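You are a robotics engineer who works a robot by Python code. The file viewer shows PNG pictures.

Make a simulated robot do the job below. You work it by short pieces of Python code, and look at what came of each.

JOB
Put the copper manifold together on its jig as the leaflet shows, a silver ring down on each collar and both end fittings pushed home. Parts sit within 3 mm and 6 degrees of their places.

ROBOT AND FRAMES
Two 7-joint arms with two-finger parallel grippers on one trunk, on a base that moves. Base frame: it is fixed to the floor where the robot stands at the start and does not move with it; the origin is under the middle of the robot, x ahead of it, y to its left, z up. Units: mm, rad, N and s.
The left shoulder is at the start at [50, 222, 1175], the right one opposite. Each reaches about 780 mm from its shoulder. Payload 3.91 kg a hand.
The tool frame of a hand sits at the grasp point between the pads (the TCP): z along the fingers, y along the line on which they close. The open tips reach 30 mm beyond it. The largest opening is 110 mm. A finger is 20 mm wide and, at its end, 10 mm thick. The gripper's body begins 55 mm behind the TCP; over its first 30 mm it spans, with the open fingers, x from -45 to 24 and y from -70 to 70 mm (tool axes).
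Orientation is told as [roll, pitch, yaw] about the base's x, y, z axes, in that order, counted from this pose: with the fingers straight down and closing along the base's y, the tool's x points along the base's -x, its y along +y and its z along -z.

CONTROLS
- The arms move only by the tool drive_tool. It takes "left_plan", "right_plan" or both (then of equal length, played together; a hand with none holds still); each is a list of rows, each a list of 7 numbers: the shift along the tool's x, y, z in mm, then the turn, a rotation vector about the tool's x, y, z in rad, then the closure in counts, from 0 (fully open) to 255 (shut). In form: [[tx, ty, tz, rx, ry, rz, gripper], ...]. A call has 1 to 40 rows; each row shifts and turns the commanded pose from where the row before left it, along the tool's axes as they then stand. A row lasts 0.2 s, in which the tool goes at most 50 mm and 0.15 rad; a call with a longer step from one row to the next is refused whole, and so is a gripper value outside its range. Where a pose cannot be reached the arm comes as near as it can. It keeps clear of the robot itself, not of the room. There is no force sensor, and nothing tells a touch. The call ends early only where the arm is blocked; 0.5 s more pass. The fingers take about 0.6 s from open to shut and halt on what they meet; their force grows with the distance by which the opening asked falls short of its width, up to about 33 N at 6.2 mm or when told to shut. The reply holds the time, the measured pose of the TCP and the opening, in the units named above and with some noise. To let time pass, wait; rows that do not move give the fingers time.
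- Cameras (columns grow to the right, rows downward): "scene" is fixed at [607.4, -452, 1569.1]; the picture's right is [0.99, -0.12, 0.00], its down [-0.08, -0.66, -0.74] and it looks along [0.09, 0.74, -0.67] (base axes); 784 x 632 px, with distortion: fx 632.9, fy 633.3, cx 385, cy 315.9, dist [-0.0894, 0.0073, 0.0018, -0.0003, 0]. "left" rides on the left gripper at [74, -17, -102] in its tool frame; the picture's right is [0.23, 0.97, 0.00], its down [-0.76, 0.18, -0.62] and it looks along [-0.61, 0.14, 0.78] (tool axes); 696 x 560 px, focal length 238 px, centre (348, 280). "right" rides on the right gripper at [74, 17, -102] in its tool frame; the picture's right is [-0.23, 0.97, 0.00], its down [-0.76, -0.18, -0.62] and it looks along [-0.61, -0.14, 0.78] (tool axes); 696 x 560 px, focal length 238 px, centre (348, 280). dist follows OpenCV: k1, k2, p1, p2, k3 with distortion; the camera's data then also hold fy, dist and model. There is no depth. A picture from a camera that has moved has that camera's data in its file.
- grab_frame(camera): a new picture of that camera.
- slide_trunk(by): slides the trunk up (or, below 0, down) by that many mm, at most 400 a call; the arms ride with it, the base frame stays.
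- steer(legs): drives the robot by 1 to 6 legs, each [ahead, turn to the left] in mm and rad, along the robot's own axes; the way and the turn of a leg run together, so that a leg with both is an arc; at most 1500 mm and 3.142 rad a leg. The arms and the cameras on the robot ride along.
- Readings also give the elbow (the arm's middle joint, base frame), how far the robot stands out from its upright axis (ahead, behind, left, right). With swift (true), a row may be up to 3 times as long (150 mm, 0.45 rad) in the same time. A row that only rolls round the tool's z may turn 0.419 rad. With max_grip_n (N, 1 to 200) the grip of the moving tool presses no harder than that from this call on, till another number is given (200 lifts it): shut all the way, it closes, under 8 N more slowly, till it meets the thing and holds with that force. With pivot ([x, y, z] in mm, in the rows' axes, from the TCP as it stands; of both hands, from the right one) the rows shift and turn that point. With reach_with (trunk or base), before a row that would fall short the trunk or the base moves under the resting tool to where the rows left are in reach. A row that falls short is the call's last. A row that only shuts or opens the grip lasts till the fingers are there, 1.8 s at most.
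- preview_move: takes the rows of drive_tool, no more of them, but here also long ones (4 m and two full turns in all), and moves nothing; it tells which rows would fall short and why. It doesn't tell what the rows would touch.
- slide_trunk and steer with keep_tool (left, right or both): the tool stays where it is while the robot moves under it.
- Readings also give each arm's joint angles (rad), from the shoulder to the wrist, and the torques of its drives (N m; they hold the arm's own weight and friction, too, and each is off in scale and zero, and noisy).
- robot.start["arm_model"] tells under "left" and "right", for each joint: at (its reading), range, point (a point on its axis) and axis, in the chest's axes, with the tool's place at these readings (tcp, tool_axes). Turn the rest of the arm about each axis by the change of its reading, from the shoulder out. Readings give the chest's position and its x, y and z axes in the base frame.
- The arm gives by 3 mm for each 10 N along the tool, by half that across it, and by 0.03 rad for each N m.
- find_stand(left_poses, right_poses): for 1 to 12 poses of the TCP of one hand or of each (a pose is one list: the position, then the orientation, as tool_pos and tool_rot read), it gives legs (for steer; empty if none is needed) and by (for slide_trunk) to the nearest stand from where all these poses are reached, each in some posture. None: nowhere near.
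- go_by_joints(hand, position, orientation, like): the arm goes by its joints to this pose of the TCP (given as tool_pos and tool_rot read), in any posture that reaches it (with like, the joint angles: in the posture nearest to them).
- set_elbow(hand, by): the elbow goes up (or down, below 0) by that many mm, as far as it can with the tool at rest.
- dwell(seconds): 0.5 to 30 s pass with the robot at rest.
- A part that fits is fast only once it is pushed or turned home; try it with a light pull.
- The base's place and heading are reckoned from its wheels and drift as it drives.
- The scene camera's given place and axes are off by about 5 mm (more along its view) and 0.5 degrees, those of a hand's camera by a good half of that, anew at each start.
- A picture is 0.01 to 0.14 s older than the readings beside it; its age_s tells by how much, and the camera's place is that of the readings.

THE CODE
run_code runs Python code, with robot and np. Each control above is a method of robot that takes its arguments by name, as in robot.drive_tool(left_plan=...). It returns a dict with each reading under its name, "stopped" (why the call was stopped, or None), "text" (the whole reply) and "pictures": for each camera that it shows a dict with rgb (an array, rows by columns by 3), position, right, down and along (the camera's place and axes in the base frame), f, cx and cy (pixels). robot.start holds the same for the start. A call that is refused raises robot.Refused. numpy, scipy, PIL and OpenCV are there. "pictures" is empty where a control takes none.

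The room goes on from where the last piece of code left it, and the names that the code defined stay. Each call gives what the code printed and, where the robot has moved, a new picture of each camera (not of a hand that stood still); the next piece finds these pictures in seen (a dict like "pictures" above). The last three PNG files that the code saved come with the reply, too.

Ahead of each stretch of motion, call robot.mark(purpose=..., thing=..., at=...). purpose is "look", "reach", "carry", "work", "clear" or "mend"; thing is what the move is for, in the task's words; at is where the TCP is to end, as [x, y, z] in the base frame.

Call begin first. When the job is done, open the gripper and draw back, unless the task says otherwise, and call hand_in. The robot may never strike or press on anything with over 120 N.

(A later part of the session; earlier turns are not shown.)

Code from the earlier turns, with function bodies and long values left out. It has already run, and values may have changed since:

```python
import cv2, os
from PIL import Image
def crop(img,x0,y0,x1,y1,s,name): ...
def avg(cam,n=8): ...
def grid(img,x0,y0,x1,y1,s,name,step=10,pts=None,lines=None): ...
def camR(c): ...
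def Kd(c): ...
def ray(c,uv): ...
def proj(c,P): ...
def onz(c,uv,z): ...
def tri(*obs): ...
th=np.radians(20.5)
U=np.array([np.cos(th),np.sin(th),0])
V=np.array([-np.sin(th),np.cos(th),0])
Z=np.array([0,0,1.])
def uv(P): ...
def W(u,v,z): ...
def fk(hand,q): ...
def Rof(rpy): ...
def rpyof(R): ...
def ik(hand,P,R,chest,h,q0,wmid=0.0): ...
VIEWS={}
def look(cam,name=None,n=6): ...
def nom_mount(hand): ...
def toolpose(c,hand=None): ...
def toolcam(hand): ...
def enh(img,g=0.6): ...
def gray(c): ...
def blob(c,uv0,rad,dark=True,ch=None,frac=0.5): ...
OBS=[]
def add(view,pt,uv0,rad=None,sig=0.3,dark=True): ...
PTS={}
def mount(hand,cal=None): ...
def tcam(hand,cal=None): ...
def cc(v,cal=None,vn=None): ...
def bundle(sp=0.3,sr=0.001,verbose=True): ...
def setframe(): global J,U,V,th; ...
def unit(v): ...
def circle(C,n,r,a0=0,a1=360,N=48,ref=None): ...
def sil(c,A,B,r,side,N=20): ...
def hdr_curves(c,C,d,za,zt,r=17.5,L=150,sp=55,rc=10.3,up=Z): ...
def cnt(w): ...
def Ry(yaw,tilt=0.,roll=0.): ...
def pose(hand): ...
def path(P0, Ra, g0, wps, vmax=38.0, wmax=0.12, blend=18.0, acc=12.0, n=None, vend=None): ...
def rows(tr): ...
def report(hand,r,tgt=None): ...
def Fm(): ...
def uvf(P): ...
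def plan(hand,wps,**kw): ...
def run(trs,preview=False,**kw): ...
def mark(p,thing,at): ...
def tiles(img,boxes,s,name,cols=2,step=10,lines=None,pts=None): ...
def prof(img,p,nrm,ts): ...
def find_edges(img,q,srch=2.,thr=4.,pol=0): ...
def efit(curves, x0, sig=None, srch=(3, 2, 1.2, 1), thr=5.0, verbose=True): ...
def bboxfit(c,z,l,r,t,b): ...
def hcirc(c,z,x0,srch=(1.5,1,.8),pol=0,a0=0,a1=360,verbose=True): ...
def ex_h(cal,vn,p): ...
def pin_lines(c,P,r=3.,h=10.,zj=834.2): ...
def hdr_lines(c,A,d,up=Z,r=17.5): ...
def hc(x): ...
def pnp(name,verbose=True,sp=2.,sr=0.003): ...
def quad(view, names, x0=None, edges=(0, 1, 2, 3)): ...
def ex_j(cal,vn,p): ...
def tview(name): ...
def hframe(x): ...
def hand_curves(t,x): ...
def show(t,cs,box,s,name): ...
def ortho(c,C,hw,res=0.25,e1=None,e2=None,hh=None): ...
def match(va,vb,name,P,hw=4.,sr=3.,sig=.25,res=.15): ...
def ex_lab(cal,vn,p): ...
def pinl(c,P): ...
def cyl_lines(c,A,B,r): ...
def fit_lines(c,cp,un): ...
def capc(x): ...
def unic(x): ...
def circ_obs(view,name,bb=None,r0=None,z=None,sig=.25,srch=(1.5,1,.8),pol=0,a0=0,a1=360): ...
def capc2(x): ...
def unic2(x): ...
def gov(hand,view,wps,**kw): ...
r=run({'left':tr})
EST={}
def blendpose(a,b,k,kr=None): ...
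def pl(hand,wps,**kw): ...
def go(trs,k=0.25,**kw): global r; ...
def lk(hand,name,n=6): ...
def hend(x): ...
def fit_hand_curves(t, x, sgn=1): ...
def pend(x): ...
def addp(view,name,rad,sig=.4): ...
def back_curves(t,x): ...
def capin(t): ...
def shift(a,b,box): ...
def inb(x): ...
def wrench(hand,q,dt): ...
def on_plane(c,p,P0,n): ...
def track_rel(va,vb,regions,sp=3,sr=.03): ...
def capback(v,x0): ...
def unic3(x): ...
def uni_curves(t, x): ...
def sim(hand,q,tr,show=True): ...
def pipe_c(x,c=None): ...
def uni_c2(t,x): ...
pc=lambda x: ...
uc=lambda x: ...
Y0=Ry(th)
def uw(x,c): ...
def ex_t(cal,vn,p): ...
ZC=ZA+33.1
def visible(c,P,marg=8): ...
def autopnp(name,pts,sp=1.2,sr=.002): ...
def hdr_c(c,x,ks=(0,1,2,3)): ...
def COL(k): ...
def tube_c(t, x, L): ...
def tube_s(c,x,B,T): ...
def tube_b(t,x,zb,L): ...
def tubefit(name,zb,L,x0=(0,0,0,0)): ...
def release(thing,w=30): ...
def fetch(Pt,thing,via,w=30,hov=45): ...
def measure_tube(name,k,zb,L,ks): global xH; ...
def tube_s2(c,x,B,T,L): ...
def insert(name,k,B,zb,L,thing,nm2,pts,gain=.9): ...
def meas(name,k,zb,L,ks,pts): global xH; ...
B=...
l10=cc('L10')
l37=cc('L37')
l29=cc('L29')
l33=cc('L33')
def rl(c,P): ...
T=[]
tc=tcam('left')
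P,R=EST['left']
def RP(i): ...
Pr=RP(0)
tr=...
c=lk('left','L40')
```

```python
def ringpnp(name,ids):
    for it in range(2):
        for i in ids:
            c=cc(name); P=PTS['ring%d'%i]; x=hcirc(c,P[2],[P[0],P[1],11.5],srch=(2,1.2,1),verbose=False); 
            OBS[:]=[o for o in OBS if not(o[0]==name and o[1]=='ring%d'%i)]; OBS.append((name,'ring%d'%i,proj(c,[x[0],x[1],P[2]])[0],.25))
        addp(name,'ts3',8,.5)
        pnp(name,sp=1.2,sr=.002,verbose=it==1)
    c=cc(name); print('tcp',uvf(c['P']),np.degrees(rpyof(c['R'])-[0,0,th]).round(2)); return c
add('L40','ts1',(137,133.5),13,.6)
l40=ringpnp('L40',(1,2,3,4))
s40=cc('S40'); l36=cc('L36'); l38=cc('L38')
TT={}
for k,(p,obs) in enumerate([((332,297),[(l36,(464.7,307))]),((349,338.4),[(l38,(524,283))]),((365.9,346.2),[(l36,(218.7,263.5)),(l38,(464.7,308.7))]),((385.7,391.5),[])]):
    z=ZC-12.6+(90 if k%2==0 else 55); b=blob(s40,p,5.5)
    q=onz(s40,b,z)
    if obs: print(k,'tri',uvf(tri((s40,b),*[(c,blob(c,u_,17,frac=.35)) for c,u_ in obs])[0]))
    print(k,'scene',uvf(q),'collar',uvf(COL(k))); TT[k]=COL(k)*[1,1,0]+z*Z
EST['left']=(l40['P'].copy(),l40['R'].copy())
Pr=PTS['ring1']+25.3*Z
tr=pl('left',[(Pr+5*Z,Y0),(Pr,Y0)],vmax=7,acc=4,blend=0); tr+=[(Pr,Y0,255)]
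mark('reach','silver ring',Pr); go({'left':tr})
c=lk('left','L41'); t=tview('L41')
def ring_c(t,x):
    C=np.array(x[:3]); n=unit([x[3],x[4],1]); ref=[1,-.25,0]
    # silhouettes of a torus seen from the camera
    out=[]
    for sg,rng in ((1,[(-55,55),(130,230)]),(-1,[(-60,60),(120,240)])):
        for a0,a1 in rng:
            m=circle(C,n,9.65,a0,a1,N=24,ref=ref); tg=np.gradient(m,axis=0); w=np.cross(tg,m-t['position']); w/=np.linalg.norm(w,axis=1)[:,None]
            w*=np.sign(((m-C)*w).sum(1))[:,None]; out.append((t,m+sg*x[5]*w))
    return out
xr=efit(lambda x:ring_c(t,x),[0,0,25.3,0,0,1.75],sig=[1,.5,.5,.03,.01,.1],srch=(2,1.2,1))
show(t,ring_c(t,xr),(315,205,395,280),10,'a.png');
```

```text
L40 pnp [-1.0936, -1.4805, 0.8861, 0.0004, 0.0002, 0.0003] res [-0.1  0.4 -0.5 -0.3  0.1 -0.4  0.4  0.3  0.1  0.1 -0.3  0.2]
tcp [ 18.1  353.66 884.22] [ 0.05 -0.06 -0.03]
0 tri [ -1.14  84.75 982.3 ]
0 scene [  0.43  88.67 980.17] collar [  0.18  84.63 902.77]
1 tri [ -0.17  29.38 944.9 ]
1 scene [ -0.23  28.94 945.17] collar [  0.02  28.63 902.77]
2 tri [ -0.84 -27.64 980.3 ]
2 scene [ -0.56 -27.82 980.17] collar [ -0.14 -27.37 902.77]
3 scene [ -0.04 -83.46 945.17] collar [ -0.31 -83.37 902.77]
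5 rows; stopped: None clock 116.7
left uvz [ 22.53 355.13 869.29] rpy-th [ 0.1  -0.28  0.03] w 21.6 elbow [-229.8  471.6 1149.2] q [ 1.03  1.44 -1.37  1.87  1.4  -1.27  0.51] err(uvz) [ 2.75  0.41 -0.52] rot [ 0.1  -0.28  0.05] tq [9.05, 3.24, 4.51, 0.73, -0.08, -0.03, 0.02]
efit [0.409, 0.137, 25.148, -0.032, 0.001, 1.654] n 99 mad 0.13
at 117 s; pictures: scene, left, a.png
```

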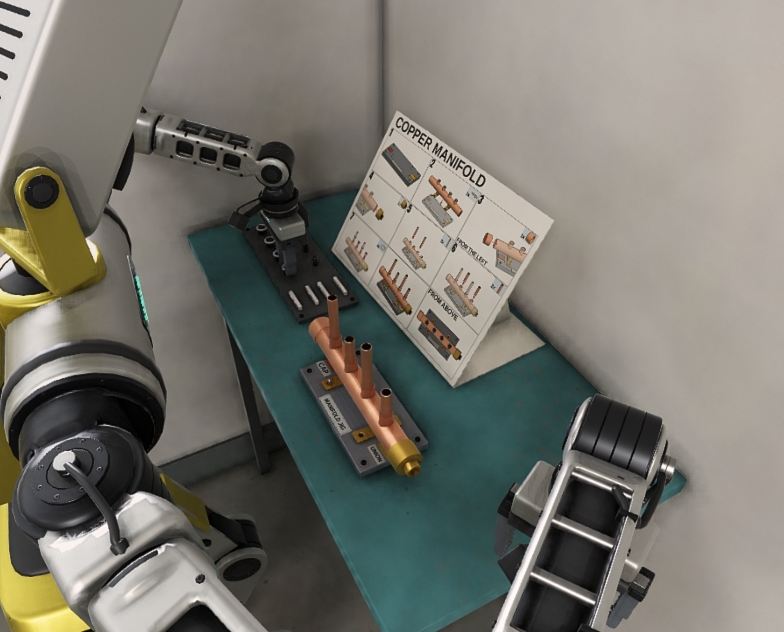

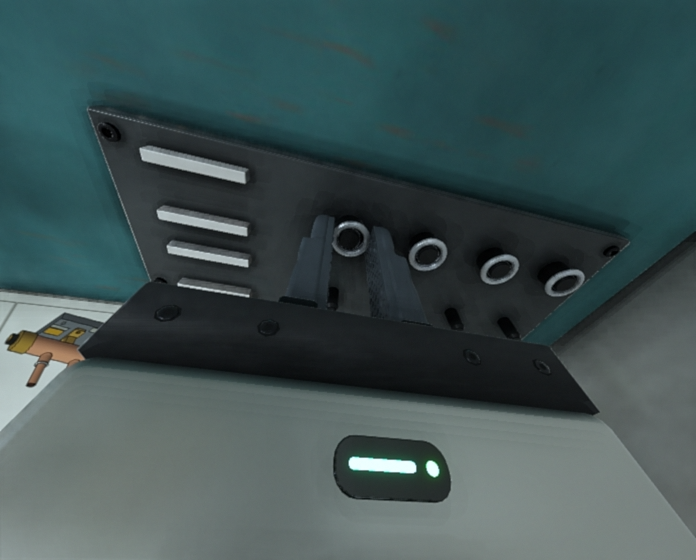

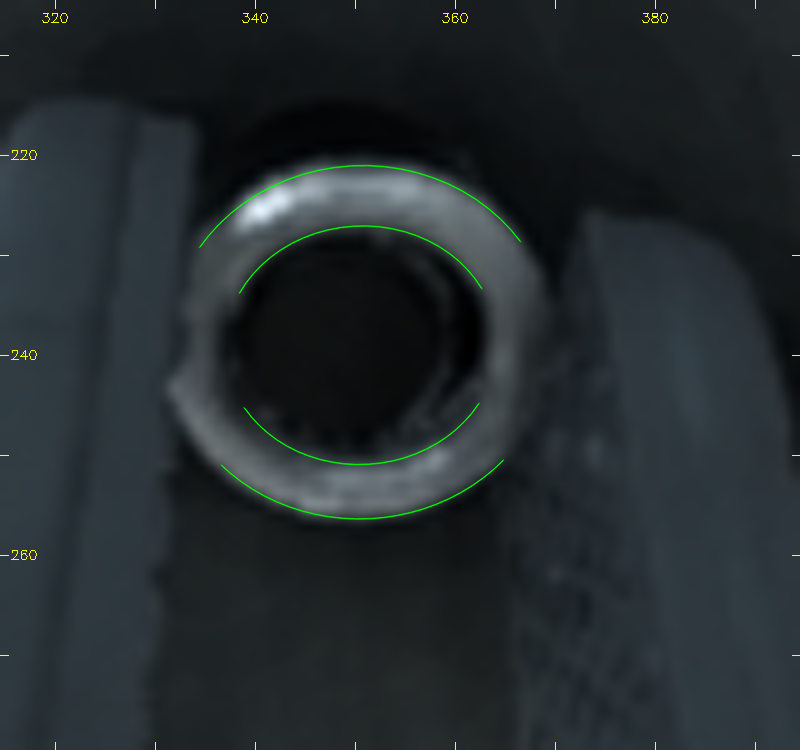

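```python
EST['left']=(Pr+0.5*U+0.3*V,EST['left'][1])
P,R=EST['left']; Ph=TT[0]+(10+25.2)*Z
tr=pl('left',[(P+45*Z,Y0),(W(8,175,1020),Y0),(Ph+22*Z+8*V,Y0),(Ph+10*Z,Y0),(Ph,Y0)],vmax=36,acc=9,blend=11,vend=4)
print([uv(t[0]).tolist() for t in tr])
mark('carry','silver ring',COL(0)+30*Z); go({'left':tr})
lk('left','L42'); look('scene','S42',8)
def ring_meas(name,k,pts,xr0):
    c=autopnp(name,pts); t=tview(name); s=cc('S'+name[1:])
    xr=efit(lambda x:ring_c(t,x),xr0,sig=[1,.5,.2,.02,.01,.05],srch=(1.5,1,.8)); C=c['P']+c['R']@xr[:3]
    print('w',r['left_gripper_width'],'ring',uvf(C),'tube',uvf(TT[k]))
    q=proj(s,TT[k])[0]
    tiles(None,[(320,200,385,270,c['rgb'],[]),(320,200,385,270,c['rgb'],[proj(a[0],a[1]) for a in ring_c(t,xr)]+[proj(c,circle(TT[k],Z,rr)) for rr in (7.5,6.35)]),(q[0]-32,q[1]-35,q[0]+33,q[1]+35,s['rgb'],[proj(s,circle(TT[k],Z,7.5))])],8,'a.png',cols=3,step=5)
    return xr,C
xr,C=ring_meas('L42',0,['js1','js4','ts1','ts2','ts3'],xr)
```

```text
[[20.3, 355.0, 869.8], [20.3, 355.0, 874.7], [20.3, 355.0, 887.7], [20.1, 353.1, 908.5], [18.7, 332.6, 927.9], [16.7, 303.3, 945.0], [14.7, 274.0, 962.2], [12.7, 244.6, 979.3], [10.8, 215.5, 996.3], [8.9, 188.8, 1011.8], [6.9, 163.6, 1022.1], [4.7, 140.5, 1027.3], [2.9, 120.8, 1031.4], [1.3, 104.4, 1034.1], [0.4, 92.1, 1031.1], [0.2, 86.8, 1023.4], [0.2, 85.2, 1017.7], [0.2, 84.6, 1015.4]]
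17 rows; stopped: None clock 120.5
left uvz [   0.92   85.96 1015.06] rpy-th [ 0.03 -0.27 -0.03] w 21.6 elbow [ -63.2  362.6 1146.3] q [ 1.41  0.77 -1.29  2.14  1.56 -1.78  1.42] err(uvz) [ 0.74  1.32 -0.31] rot [ 0.03 -0.27 -0.01] tq [14.27, 0.09, 4.03, 0.38, -0.11, 0.03, 0.01]
L42 pnp [-0.214, 0.5737, -1.2376, -0.0002, 0.0001, 0.0003] res [-0.  -0.2  0.   0.2 -0.2  0.3  0.6 -0.7 -0.1  0.2]
tcp [   0.36   85.58 1014.05] [-0.   -0.06 -0.01]
efit [0.097, 0.102, 25.218, -0.024, -0.012, 1.549] n 101 mad 0.20
w 21.6 ring [  0.29  85.68 988.84] tube [  0.18  84.63 980.17]
at 121 s; pictures: scene, left, a.png
```

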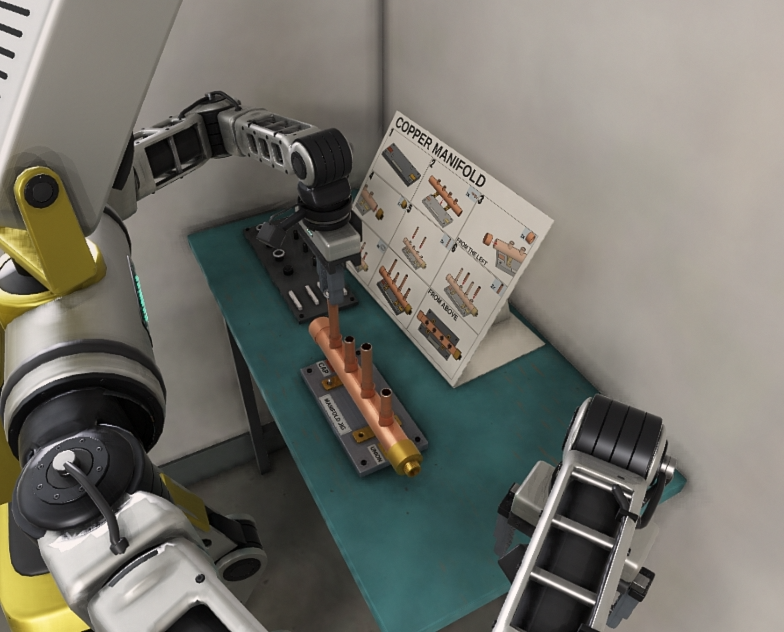

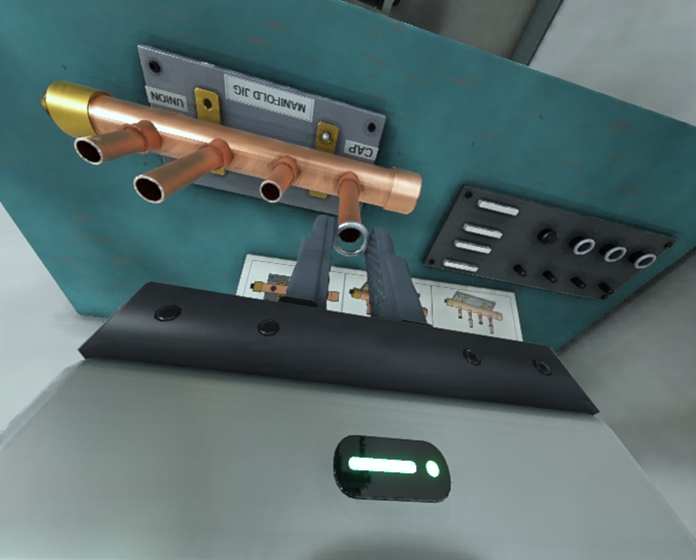

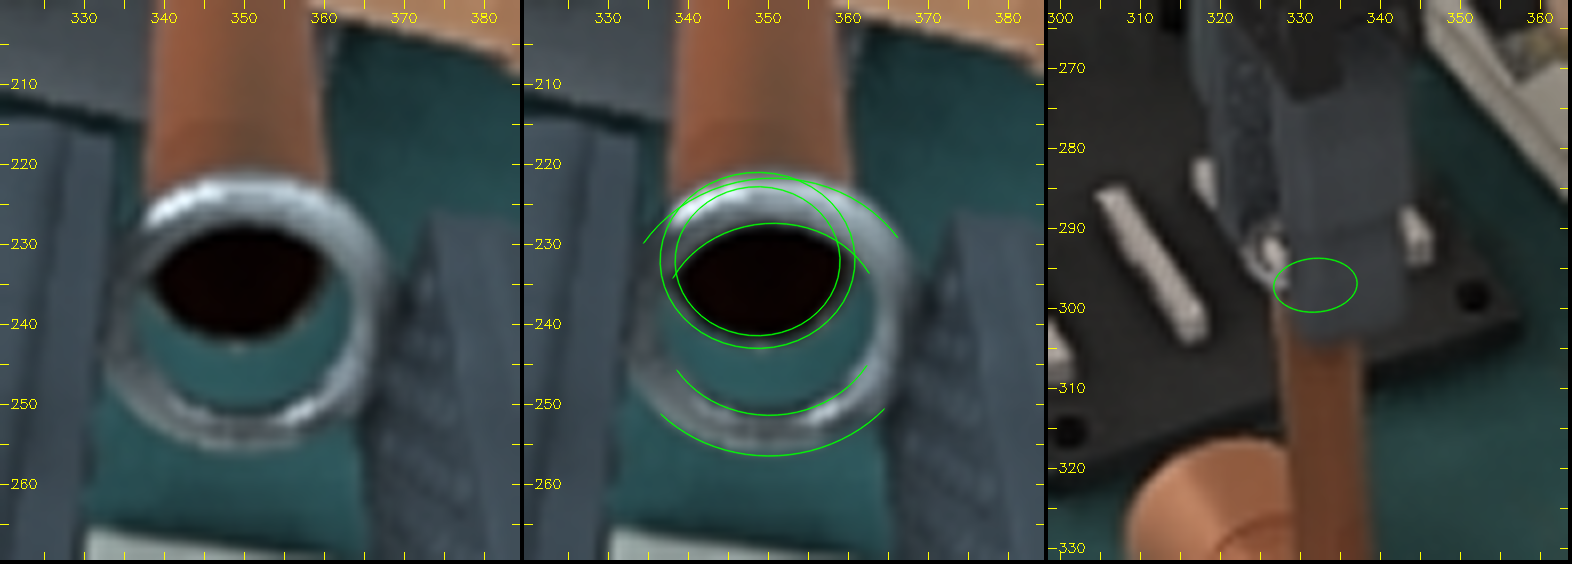

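```python
def toptfit(name,k,arc=None):
    c=cc(name); z=TT[k][2]; ref=(c['position']-TT[k])*[1,1,0]
    a=arc or (0,360)
    x=efit(lambda x:[(c,circle([x[0],x[1],z],Z,6.25,*a,N=50,ref=ref))]+[(c,sil(c,[x[0],x[1],z-9],[x[0],x[1],z-25],7.5,s,12)) for s in (1,-1)],TT[k][:2],srch=(1.5,1,.8),verbose=False)
    print('tube',k,uvf([x[0],x[1],z])); return np.array([x[0],x[1],z])
for k in (1,2,3): toptfit('L42',k)
T0=toptfit('L42',0,(100,260))
def ring_down(name,k,C,T,nm2,pts,ub=0.3):
    c=cc(name); EST['left']=(c['P'].copy(),c['R'].copy()); P,R=EST['left']
    dl=(T-C)*[1,1,0]+ub*U; gap=C[2]-T[2]; dz=ZC+1.6+3.2-C[2]
    P1=P+dl-(gap-3.5)*Z; P2=P+dl-(gap+4)*Z; P3=P+dl+dz*Z+(COL(k)-T)*[1,1,0]*.5
    tr=path(P,R,255,[(P1,R)],vmax=3,acc=3,blend=0,vend=30)+path(P1,R,255,[(P2,R)],vmax=3.5,acc=50,blend=0,vend=50)[1:]+path(P2,R,255,[(P3,R)],vmax=15,acc=7,blend=0,vend=4)[1:]
    mark('carry','silver ring',P3); go({'left':tr},k=0)
    lk('left',nm2); c=autopnp(nm2,pts,sp=1.5); t=tview(nm2)
    print('ring in hand',shift(name,nm2,(335,219,367,228)),'ring z',c['P'][2]-25.2,'collar',ZC)
    grid(c['rgb'],300,185,405,320,6,'a.png',step=5); return c
l43=ring_down('L42',0,C,T0,'L43',['js1','js4','ts1'])
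```

```text
tube 1 [ -0.15  28.73 945.17]
tube 2 [ -0.44 -27.87 980.17]
tube 3 [  0.14 -83.36 945.17]
tube 0 [  0.76  84.94 980.17]
14 rows; stopped: None clock 123.8
left uvz [  1.71  84.45 932.65] rpy-th [ 0.01 -0.19 -0.01] w 21.6 elbow [ -72.1  365.  1110.7] q [ 1.25  0.78 -1.41  2.13  1.34 -1.63  1.38] err(uvz) [ 0.87 -0.24 -0.14] rot [ 0.01 -0.13 -0.  ] tq [13.36, 0.19, 3.64, 1.18, -0.01, 0.01, 0.02]
L43 pnp [0.257, 0.9764, 0.0761, 0.0003, -0.0001, 0.0002] res [ 0.2 -0.4 -0.   0.2 -0.1  0.3]
tcp [  1.42  85.52 932.86] [ 0.01 -0.07  0.01]
ring in hand (0.125, -0.125, 0.9) ring z 907.6637468011586 collar 902.7700803601192
at 124 s; pictures: scene, left, a.png
```

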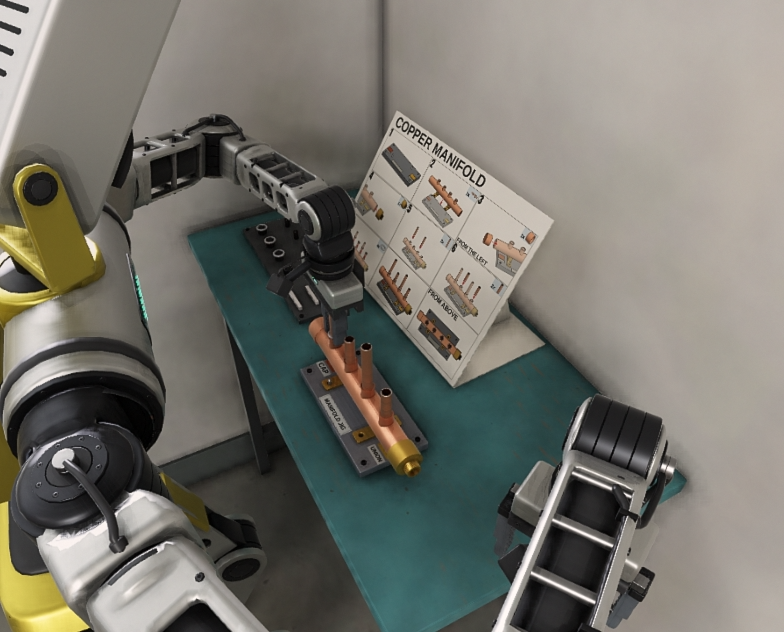

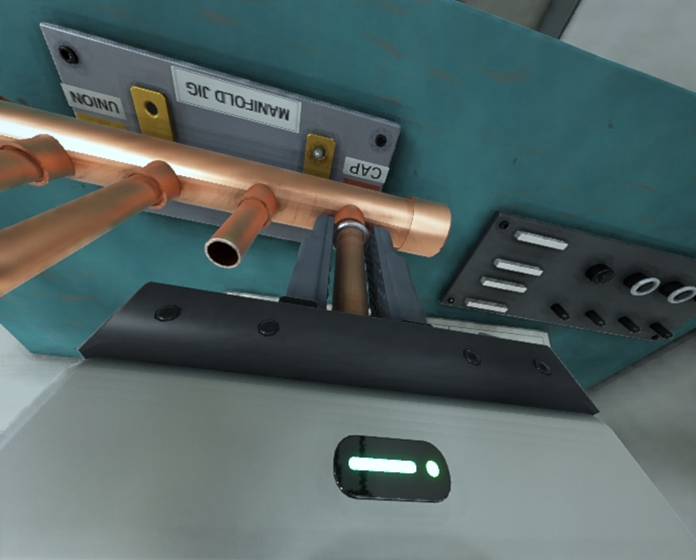

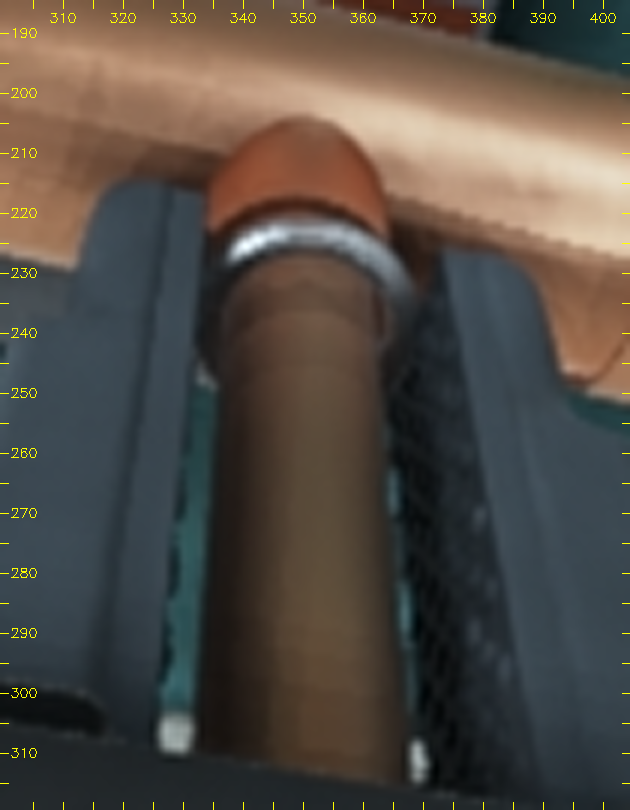

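```python
def ring_release(name,k):
    P,R=EST['left']; mark('clear','silver ring',P)
    go({'left':[(P,R,255),(P,R,cnt(33))]},k=0.2); c=lk('left',name,4)
    return c
def ring_fetch(i,name,via):
    Pr=PTS['ring%d'%i]+25.0*Z
    tr=pl('left',via+[(Pr+56*Z-6*V,Y0,cnt(32)),(Pr+28*Z,Y0),(Pr,Y0)],vmax=42,acc=11,blend=12,vend=4); tr+=[(Pr,Y0,255)]
    print([uv(t[0]).tolist() for t in tr])
    mark('reach','silver ring',Pr); go({'left':tr})
    lk('left',name); ids=[j for j in (1,2,3,4) if j>i]
    for it in range(2):
        for j in ids:
            c=cc(name); P=PTS['ring%d'%j]; x=hcirc(c,P[2],[P[0],P[1],11.5],srch=(3,1.5,1),verbose=False)
            OBS[:]=[o for o in OBS if not(o[0]==name and o[1]=='ring%d'%j)]; OBS.append((name,'ring%d'%j,proj(c,[x[0],x[1],P[2]])[0],.25))
        addp(name,'ts3',9,.4)
        pnp(name,sp=1.2,sr=.002,verbose=it==1)
    c=cc(name); EST['left']=(c['P'].copy(),c['R'].copy()); x0=c['R'].T@(PTS['ring%d'%i]-c['P']); print('tcp',uvf(c['P']),'ring in tool',x0)
    t=tview(name); xr=efit(lambda x:ring_c(t,x),[x0[0],0,x0[2],-.02,0,1.65],sig=[1,.5,.3,.02,.01,.1],srch=(2,1.2,1))
    show(t,ring_c(t,xr),(315,205,395,280),7,'b.png'); return xr
c=ring_release('L44',0)
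grid(c['rgb'],300,185,405,320,6,'a.png',step=5)
P,R=EST['left']
xr=ring_fetch(2,'L45',[(P+48*U+28*Z,Y0),(W(44,190,962),Y0)])
look('scene','S45',8); grid(VIEWS['S45']['rgb'],295,280,445,490,5,'c.png');
```

```text
1 rows; stopped: None clock 124.3
left uvz [  1.61  84.48 932.54] rpy-th [ 0.01 -0.18 -0.01] w 33.8 elbow [ -72.1  365.  1110.7] q [ 1.25  0.78 -1.41  2.13  1.34 -1.63  1.38] err(uvz) [ 0.76 -0.21 -0.25] rot [ 0.01 -0.13  0.  ] tq [13.85, 0.3, 4.15, 1.18, -0.1, -0.02, 0.03]
[[1.0, 84.6, 932.7], [6.6, 84.6, 936.0], [21.5, 84.6, 944.7], [44.7, 89.5, 958.5], [47.0, 127.2, 961.2], [45.0, 168.9, 961.7], [41.6, 210.2, 958.4], [37.0, 250.7, 951.4], [32.7, 287.9, 944.9], [28.8, 321.3, 939.0], [25.4, 350.9, 933.9], [22.4, 376.5, 929.3], [20.3, 396.3, 920.3], [19.8, 402.8, 903.4], [19.8, 404.4, 889.1], [19.8, 404.6, 878.6], [19.8, 404.7, 872.1], [19.8, 404.7, 869.5], [19.8, 404.7, 869.5]]
18 rows; stopped: None clock 128.6
left uvz [ 21.14 406.22 869.56] rpy-th [-0.05  0.33 -0.12] w 21.8 elbow [-245.2  474.2 1154.6] q [ 1.01  1.49 -1.36  1.74  1.46 -1.24  0.33] err(uvz) [1.3  1.51 0.05] rot [-0.05  0.33 -0.09] tq [8.51, 3.48, 4.3, 0.52, -0.06, -0.05, 0.01]
L45 pnp [-0.3687, 0.2953, -0.1582, 0.0001, 0.0, -0.0003] res [ 0.1 -0.2  0.   0.1 -0.1  0.2]
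tcp [ 19.91 405.49 869.36] ring in tool [ 0.042 -0.779 24.854]
efit [-0.005, -0.041, 24.854, -0.018, -0.02, 1.768] n 102 mad 0.13
at 129 s; pictures: scene, left, a.png, b.png, c.png
```

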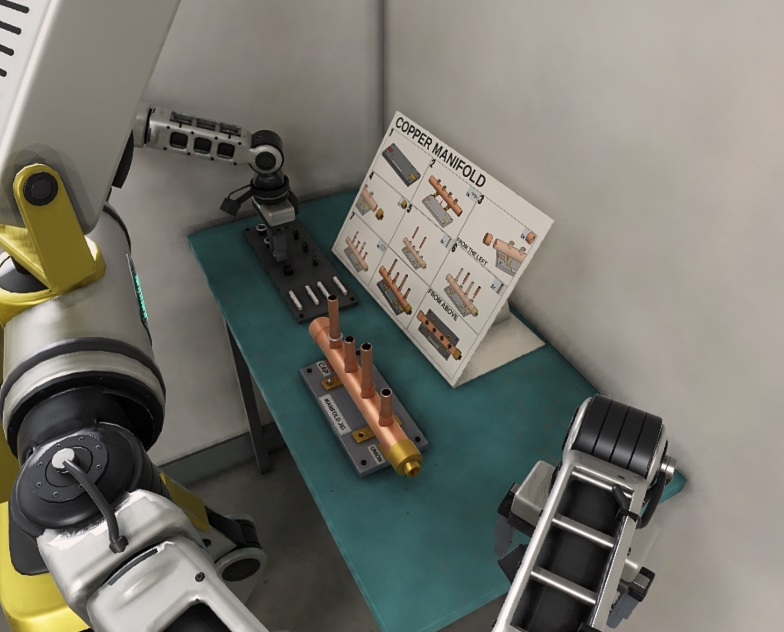

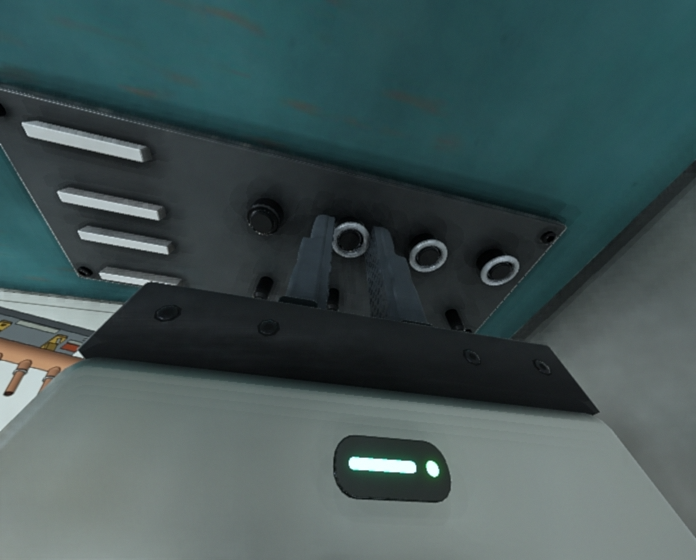

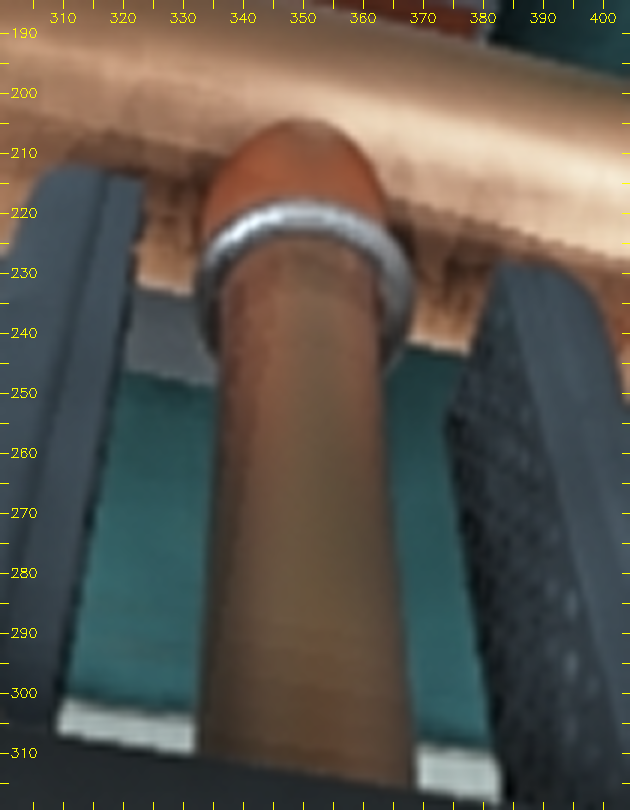

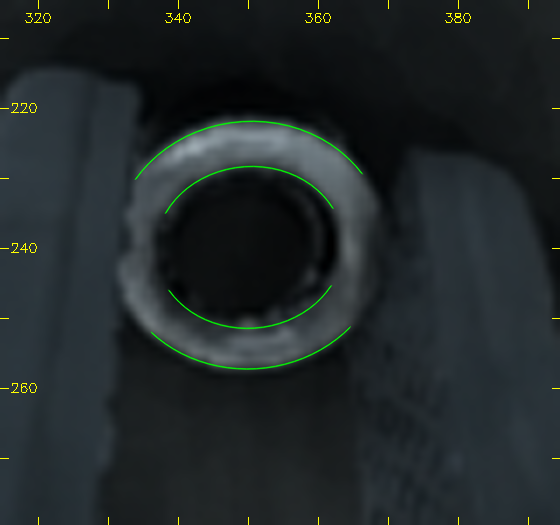

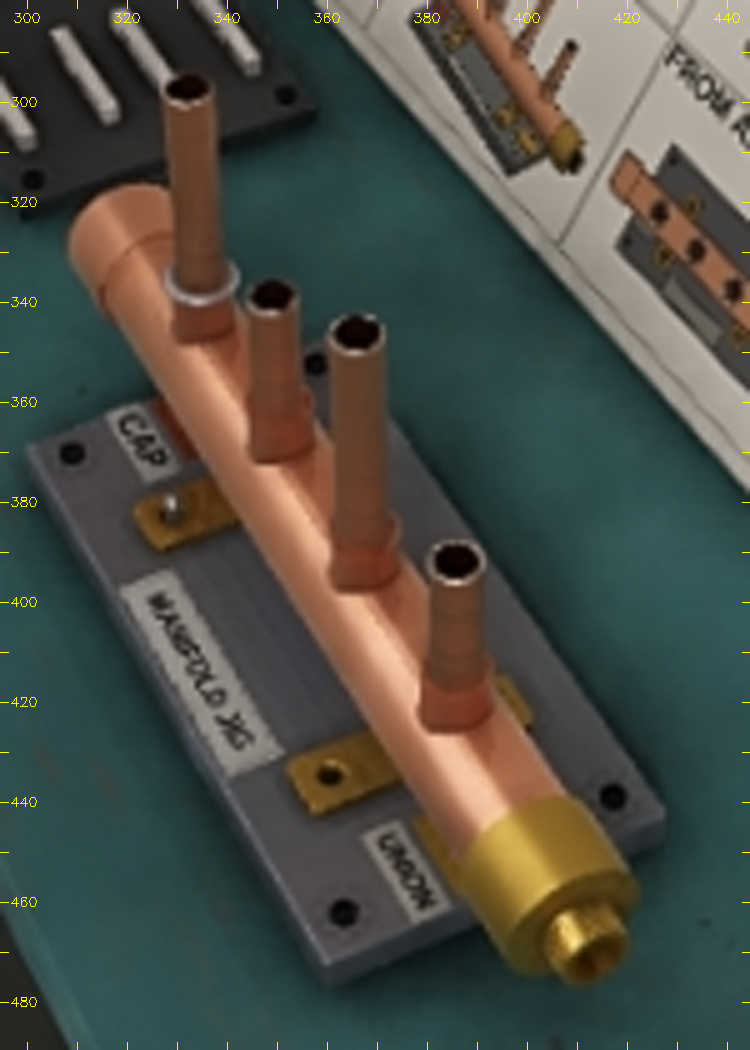

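```python
def ring_carry(k,xr,via,name,pts):
    P,R=EST['left']; Ph=TT[k]+(10+xr[2])*Z+xr[0]*U
    tr=pl('left',[(P+45*Z,Y0)]+via+[(Ph+20*Z+6*U+2*V,Y0),(Ph+10*Z,Y0),(Ph,Y0)],vmax=40,acc=9,blend=11,vend=4)
    print([uv(t[0]).tolist() for t in tr])
    mark('carry','silver ring',COL(k)+30*Z); go({'left':tr})
    lk('left',name); look('scene','S'+name[1:],6)
    xr,C=ring_meas(name,k,pts,xr); T=toptfit(name,k,(100,260)); return xr,C,T
xr,C,T=ring_carry(1,xr,[(W(44,190,992),Y0),(W(46,52,1002),Y0)],'L46',['js1','js4','ts1'])
```

```text
[[19.9, 405.5, 869.4], [19.9, 405.5, 874.7], [19.9, 405.5, 888.6], [20.3, 401.9, 910.7], [23.3, 375.0, 925.3], [27.4, 338.9, 938.3], [31.5, 302.1, 951.6], [35.6, 265.3, 964.9], [39.7, 228.5, 978.1], [43.5, 191.4, 990.5], [44.5, 154.4, 994.6], [45.0, 121.0, 997.0], [45.4, 91.5, 999.1], [45.3, 65.9, 1001.0], [35.5, 47.3, 1001.4], [20.1, 38.2, 1000.4], [8.1, 32.1, 996.5], [2.4, 29.5, 988.6], [0.6, 28.8, 982.5], [0.0, 28.6, 980.0]]
19 rows; stopped: None clock 132.8
left uvz [  0.87  28.32 979.85] rpy-th [-0.04  0.19  0.07] w 21.8 elbow [ -33.6  313.1 1126. ] q [ 1.37  0.57 -1.37  2.06  1.47 -1.73  1.52] err(uvz) [ 0.85 -0.32 -0.18] rot [-0.04  0.19  0.1 ] tq [15.02, 0.08, 4.3, 0.8, -0.13, 0.09, 0.09]
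L46 pnp [-0.3828, -0.1559, 0.3674, -0.0003, 0.0001, -0.0009] res [ 0.3  0.1 -0.1 -0.1 -0.2  0. ]
tcp [ -0.18  28.54 980.35] [-0.03  0.06 -0.05]
efit [-0.377, -0.001, 24.834, -0.031, -0.02, 1.533] n 102 mad 0.18
w 21.8 ring [  0.17  28.52 955.51] tube [  0.02  28.63 945.17]
tube 1 [ -0.61  28.56 945.17]
at 133 s; pictures: scene, left, a.png
```

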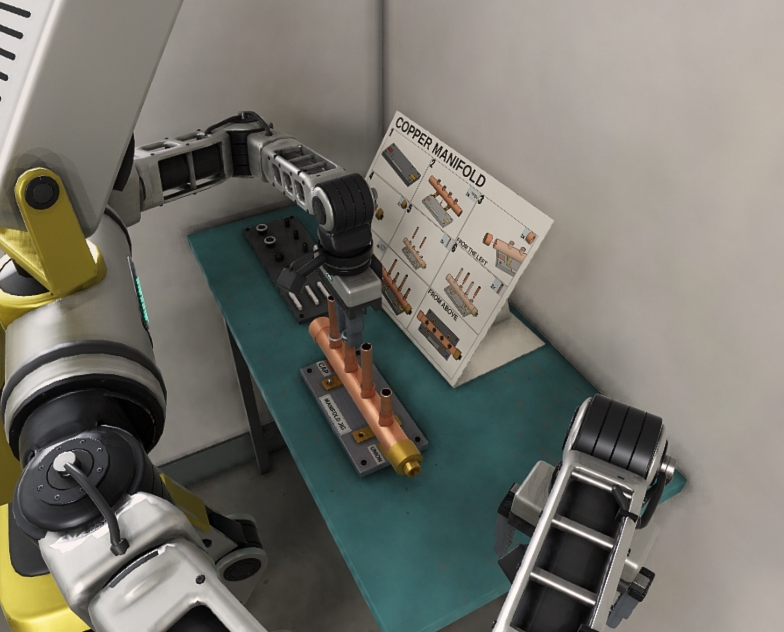

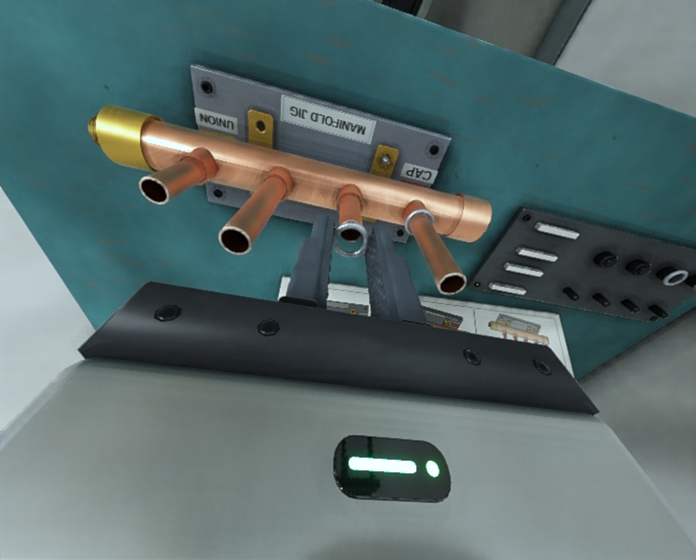

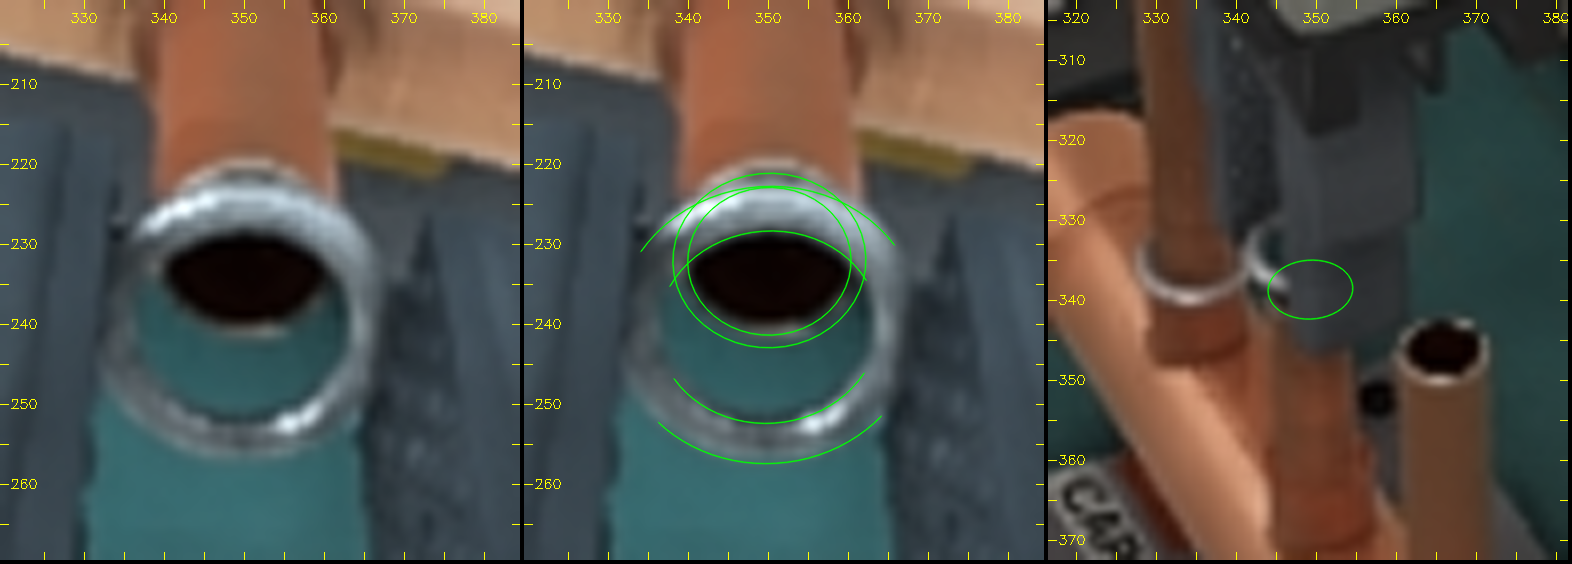

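```python
l47=ring_down('L46',1,C,T,'L47',['js1','js4','ts1'],ub=0.3)
```

```text
11 rows; stopped: None clock 135.2
left uvz [  1.03  27.84 932.2 ] rpy-th [-0.08  0.22 -0.12] w 21.8 elbow [ -39.4  313.9 1103.6] q [ 1.29  0.58 -1.45  2.04  1.35 -1.64  1.5 ] err(uvz) [ 1.37 -0.77 -0.21] rot [-0.05  0.16 -0.07] tq [15.14, -0.27, 4.26, 1.13, -0.06, 0.05, 0.01]
L47 pnp [-0.006, -0.6139, 0.7438, -0.0008, -0.0001, -0.0006] res [ 0.4  0.1 -0.2 -0.  -0.3 -0.1]
tcp [ -0.56  28.03 933.15] [-0.07  0.07 -0.08]
ring in hand (0.125, -0.25, 0.87) ring z 907.9481083042439 collar 902.7700803601192
at 135 s; pictures: scene, left, a.png
```

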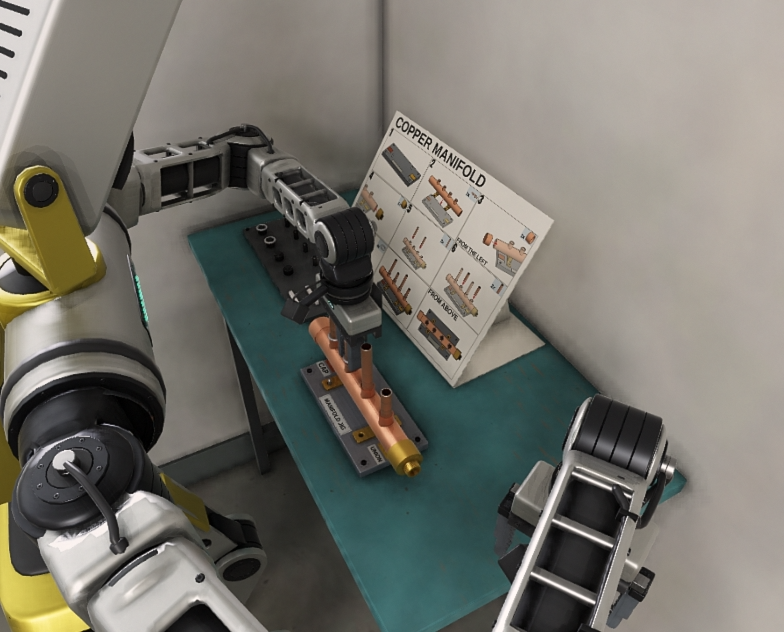

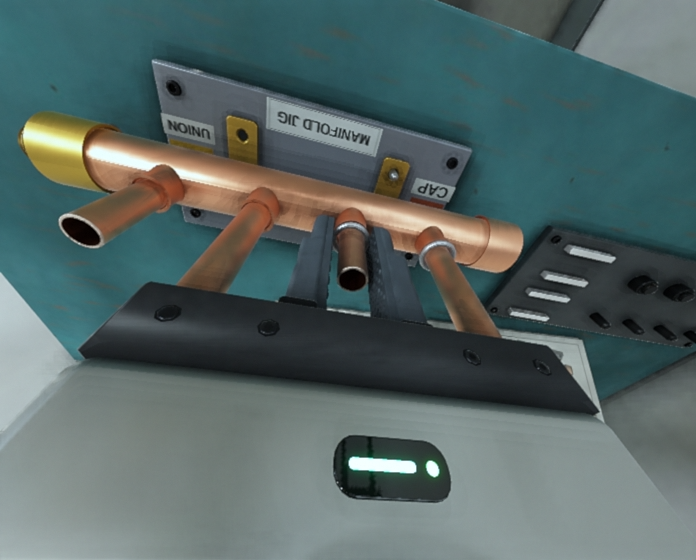

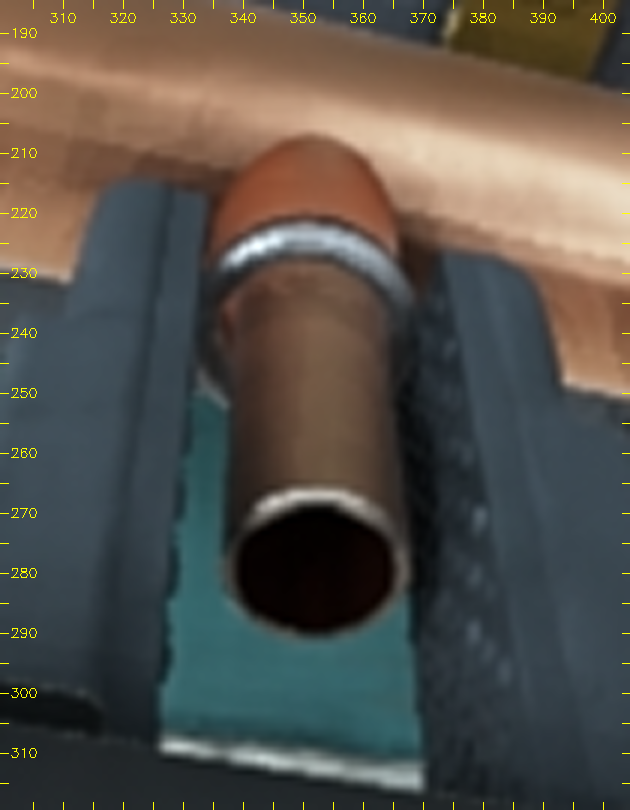

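```python
c=ring_release('L48',1)
grid(c['rgb'],300,185,405,320,5,'c.png',step=5)
P,R=EST['left']
xr=ring_fetch(3,'L49',[(P+50*U+28*Z,Y0),(W(46,190,964),Y0)])
if 20<r['left_gripper_width']<23.5:
    xr,C,T=ring_carry(2,xr,[(W(18,170,1030),Y0)],'L50',['js1','js4','js2'])
```

```text
1 rows; stopped: None clock 135.8
left uvz [  1.02  27.82 932.19] rpy-th [-0.09  0.22 -0.13] w 33.8 elbow [ -39.4  313.9 1103.6] q [ 1.29  0.58 -1.45  2.04  1.35 -1.64  1.5 ] err(uvz) [ 1.36 -0.79 -0.22] rot [-0.06  0.16 -0.08] tq [15.46, -0.18, 4.12, 1.49, -0.07, 0.0, 0.05]
[[-0.1, 28.5, 932.4], [5.4, 28.5, 935.4], [19.8, 28.5, 943.5], [43.0, 31.0, 956.6], [49.0, 65.6, 961.2], [48.0, 106.4, 962.1], [47.0, 147.2, 963.0], [45.8, 188.0, 963.3], [42.1, 228.3, 958.3], [38.1, 268.5, 952.3], [34.1, 307.9, 946.5], [30.5, 343.8, 941.1], [27.2, 376.0, 936.3], [24.3, 404.5, 932.1], [21.9, 429.2, 928.2], [20.2, 447.5, 918.6], [19.9, 453.1, 902.1], [19.9, 454.4, 888.3], [19.9, 454.7, 878.3], [19.9, 454.7, 872.0], [19.9, 454.7, 869.5], [19.9, 454.7, 869.5]]
21 rows; stopped: None clock 140.6
left uvz [ 19.13 455.18 869.34] rpy-th [-0.04  0.11 -0.15] w 21.5 elbow [-248.1  475.4 1156.8] q [ 1.05  1.53 -1.41  1.62  1.53 -1.22  0.15] err(uvz) [-0.75  0.47 -0.18] rot [-0.04  0.11 -0.13] tq [8.48, 3.46, 4.37, 0.17, -0.08, -0.05, 0.05]
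L49 pnp [-0.702, -0.2683, 0.1627, 0.0002, 0.0003, -0.0001] res [-0.3 -0.2  0.5  0.2]
tcp [ 18.94 454.81 869.64] ring in tool [-0.956 -0.104 25.116]
efit [-0.981, -0.071, 25.059, -0.026, -0.0, 1.67] n 100 mad 0.13
[[18.9, 454.8, 869.6], [18.9, 454.8, 875.1], [18.9, 454.8, 889.4], [18.9, 450.7, 912.0], [18.8, 422.9, 927.6], [18.7, 386.5, 942.3], [18.6, 349.5, 957.3], [18.5, 312.5, 972.3], [18.3, 275.5, 987.3], [18.2, 238.5, 1002.2], [18.1, 201.5, 1017.2], [17.5, 163.7, 1029.5], [15.0, 125.5, 1031.2], [12.7, 91.2, 1032.1], [10.7, 60.8, 1032.9], [8.9, 34.4, 1033.6], [7.4, 12.0, 1034.2], [6.1, -6.4, 1034.6], [3.8, -20.4, 1032.1], [0.7, -26.0, 1024.1], [-0.7, -27.1, 1017.8], [-1.1, -27.4, 1015.2]]
21 rows; stopped: None clock 145.1
left uvz [   0.51  -28.49 1014.61] rpy-th [-0.01  0.14 -0.18] w 21.5 elbow [  -8.   258.3 1165.6] q [ 1.53  0.38 -1.42  1.92  1.58 -1.71  1.6 ] err(uvz) [ 1.64 -1.12 -0.62] rot [-0.01  0.14 -0.15] tq [16.7, -0.15, 4.31, 0.28, -0.11, 0.08, 0.03]
L50 pnp [1.1708, -0.0446, -0.5777, -0.0, -0.0007, -0.0012] res [-0.4  0.2  0.3 -0.2 -0.1  0.2]
tcp [   0.37  -28.08 1014.5 ] [-0.02 -0.   -0.13]
efit [-1.247, -0.037, 25.048, -0.014, -0.001, 1.623] n 102 mad 0.20
w 21.5 ring [  1.62 -28.13 989.45] tube [ -0.14 -27.37 980.17]
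tube 2 [ -0.36 -27.73 980.17]
at 145 s; pictures: scene, left, c.png, b.png, a.png
```

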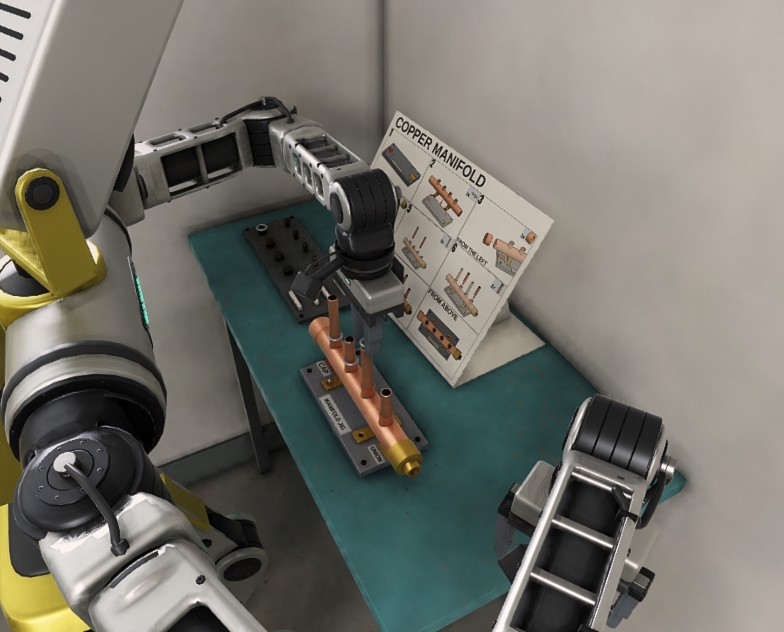

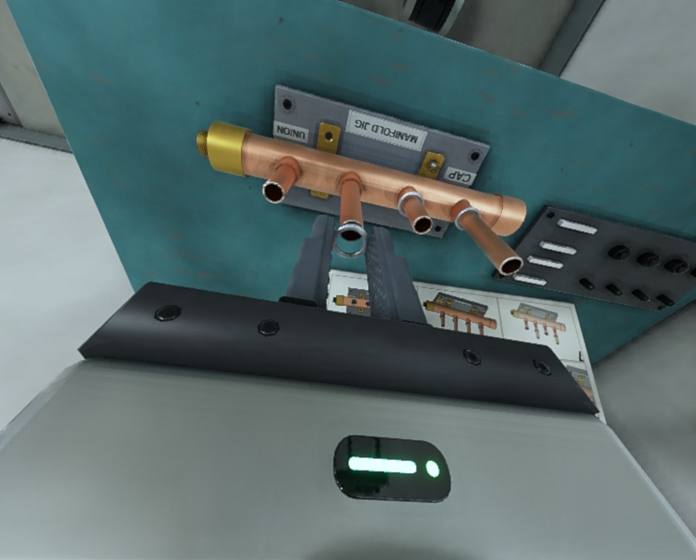

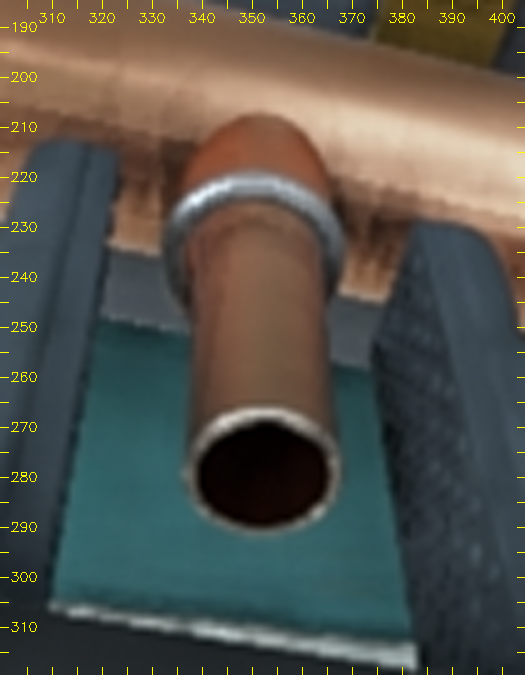

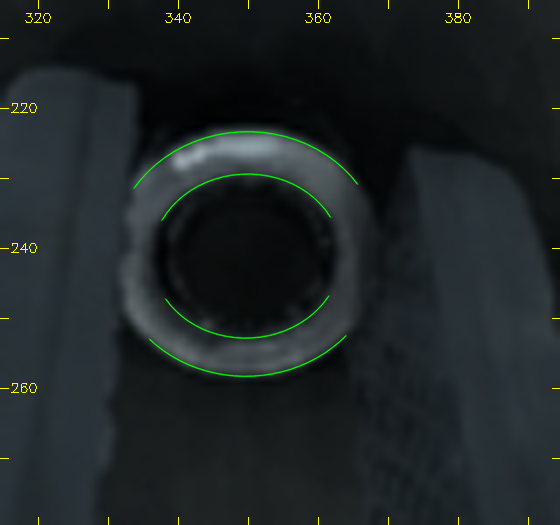

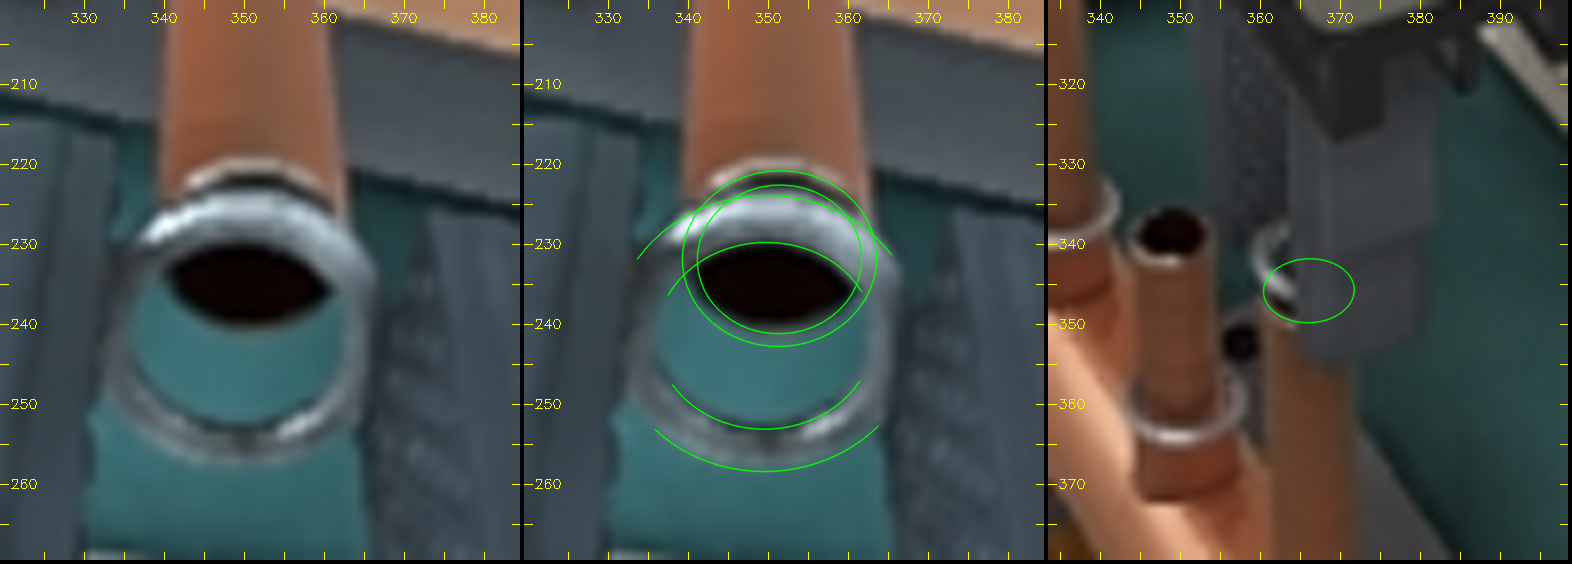

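```python
print(xr, C, T)
print(uvf(EST['left'][0]))
```

```text
[-1.247 -0.037 25.048 -0.014 -0.001  1.623] [668.286 135.965 989.449] [666.284 135.672 980.17 ]
[  -0.71  -27.65 1015.07]
at 145 s; pictures: none, as the robot has not moved
```

```python
l51=ring_down('L50',2,C,T,'L51',['js1','js4'],ub=0.3)
```

```text
14 rows; stopped: None clock 148.2
left uvz [ -1.55 -27.41 932.75] rpy-th [ 0.08  0.13 -0.21] w 21.5 elbow [ -13.8  260.7 1126.7] q [ 1.4   0.39 -1.56  1.92  1.4  -1.57  1.59] err(uvz) [-0.35  0.09  0.13] rot [ 0.1   0.14 -0.08] tq [16.18, -0.18, 4.71, 1.02, -0.12, 0.04, 0.05]
L51 pnp [-0.5973, -0.3211, 0.8501, 0.0001, 0.0002, -0.0005] res [ 0.1  0.2 -0.1 -0.1]
tcp [ -1.87 -27.6  933.47] [-0.01  0.01 -0.16]
ring in hand (-0.125, 0.0, 0.89) ring z 908.2681918468336 collar 902.7700803601192
at 148 s; pictures: scene, left, a.png
```

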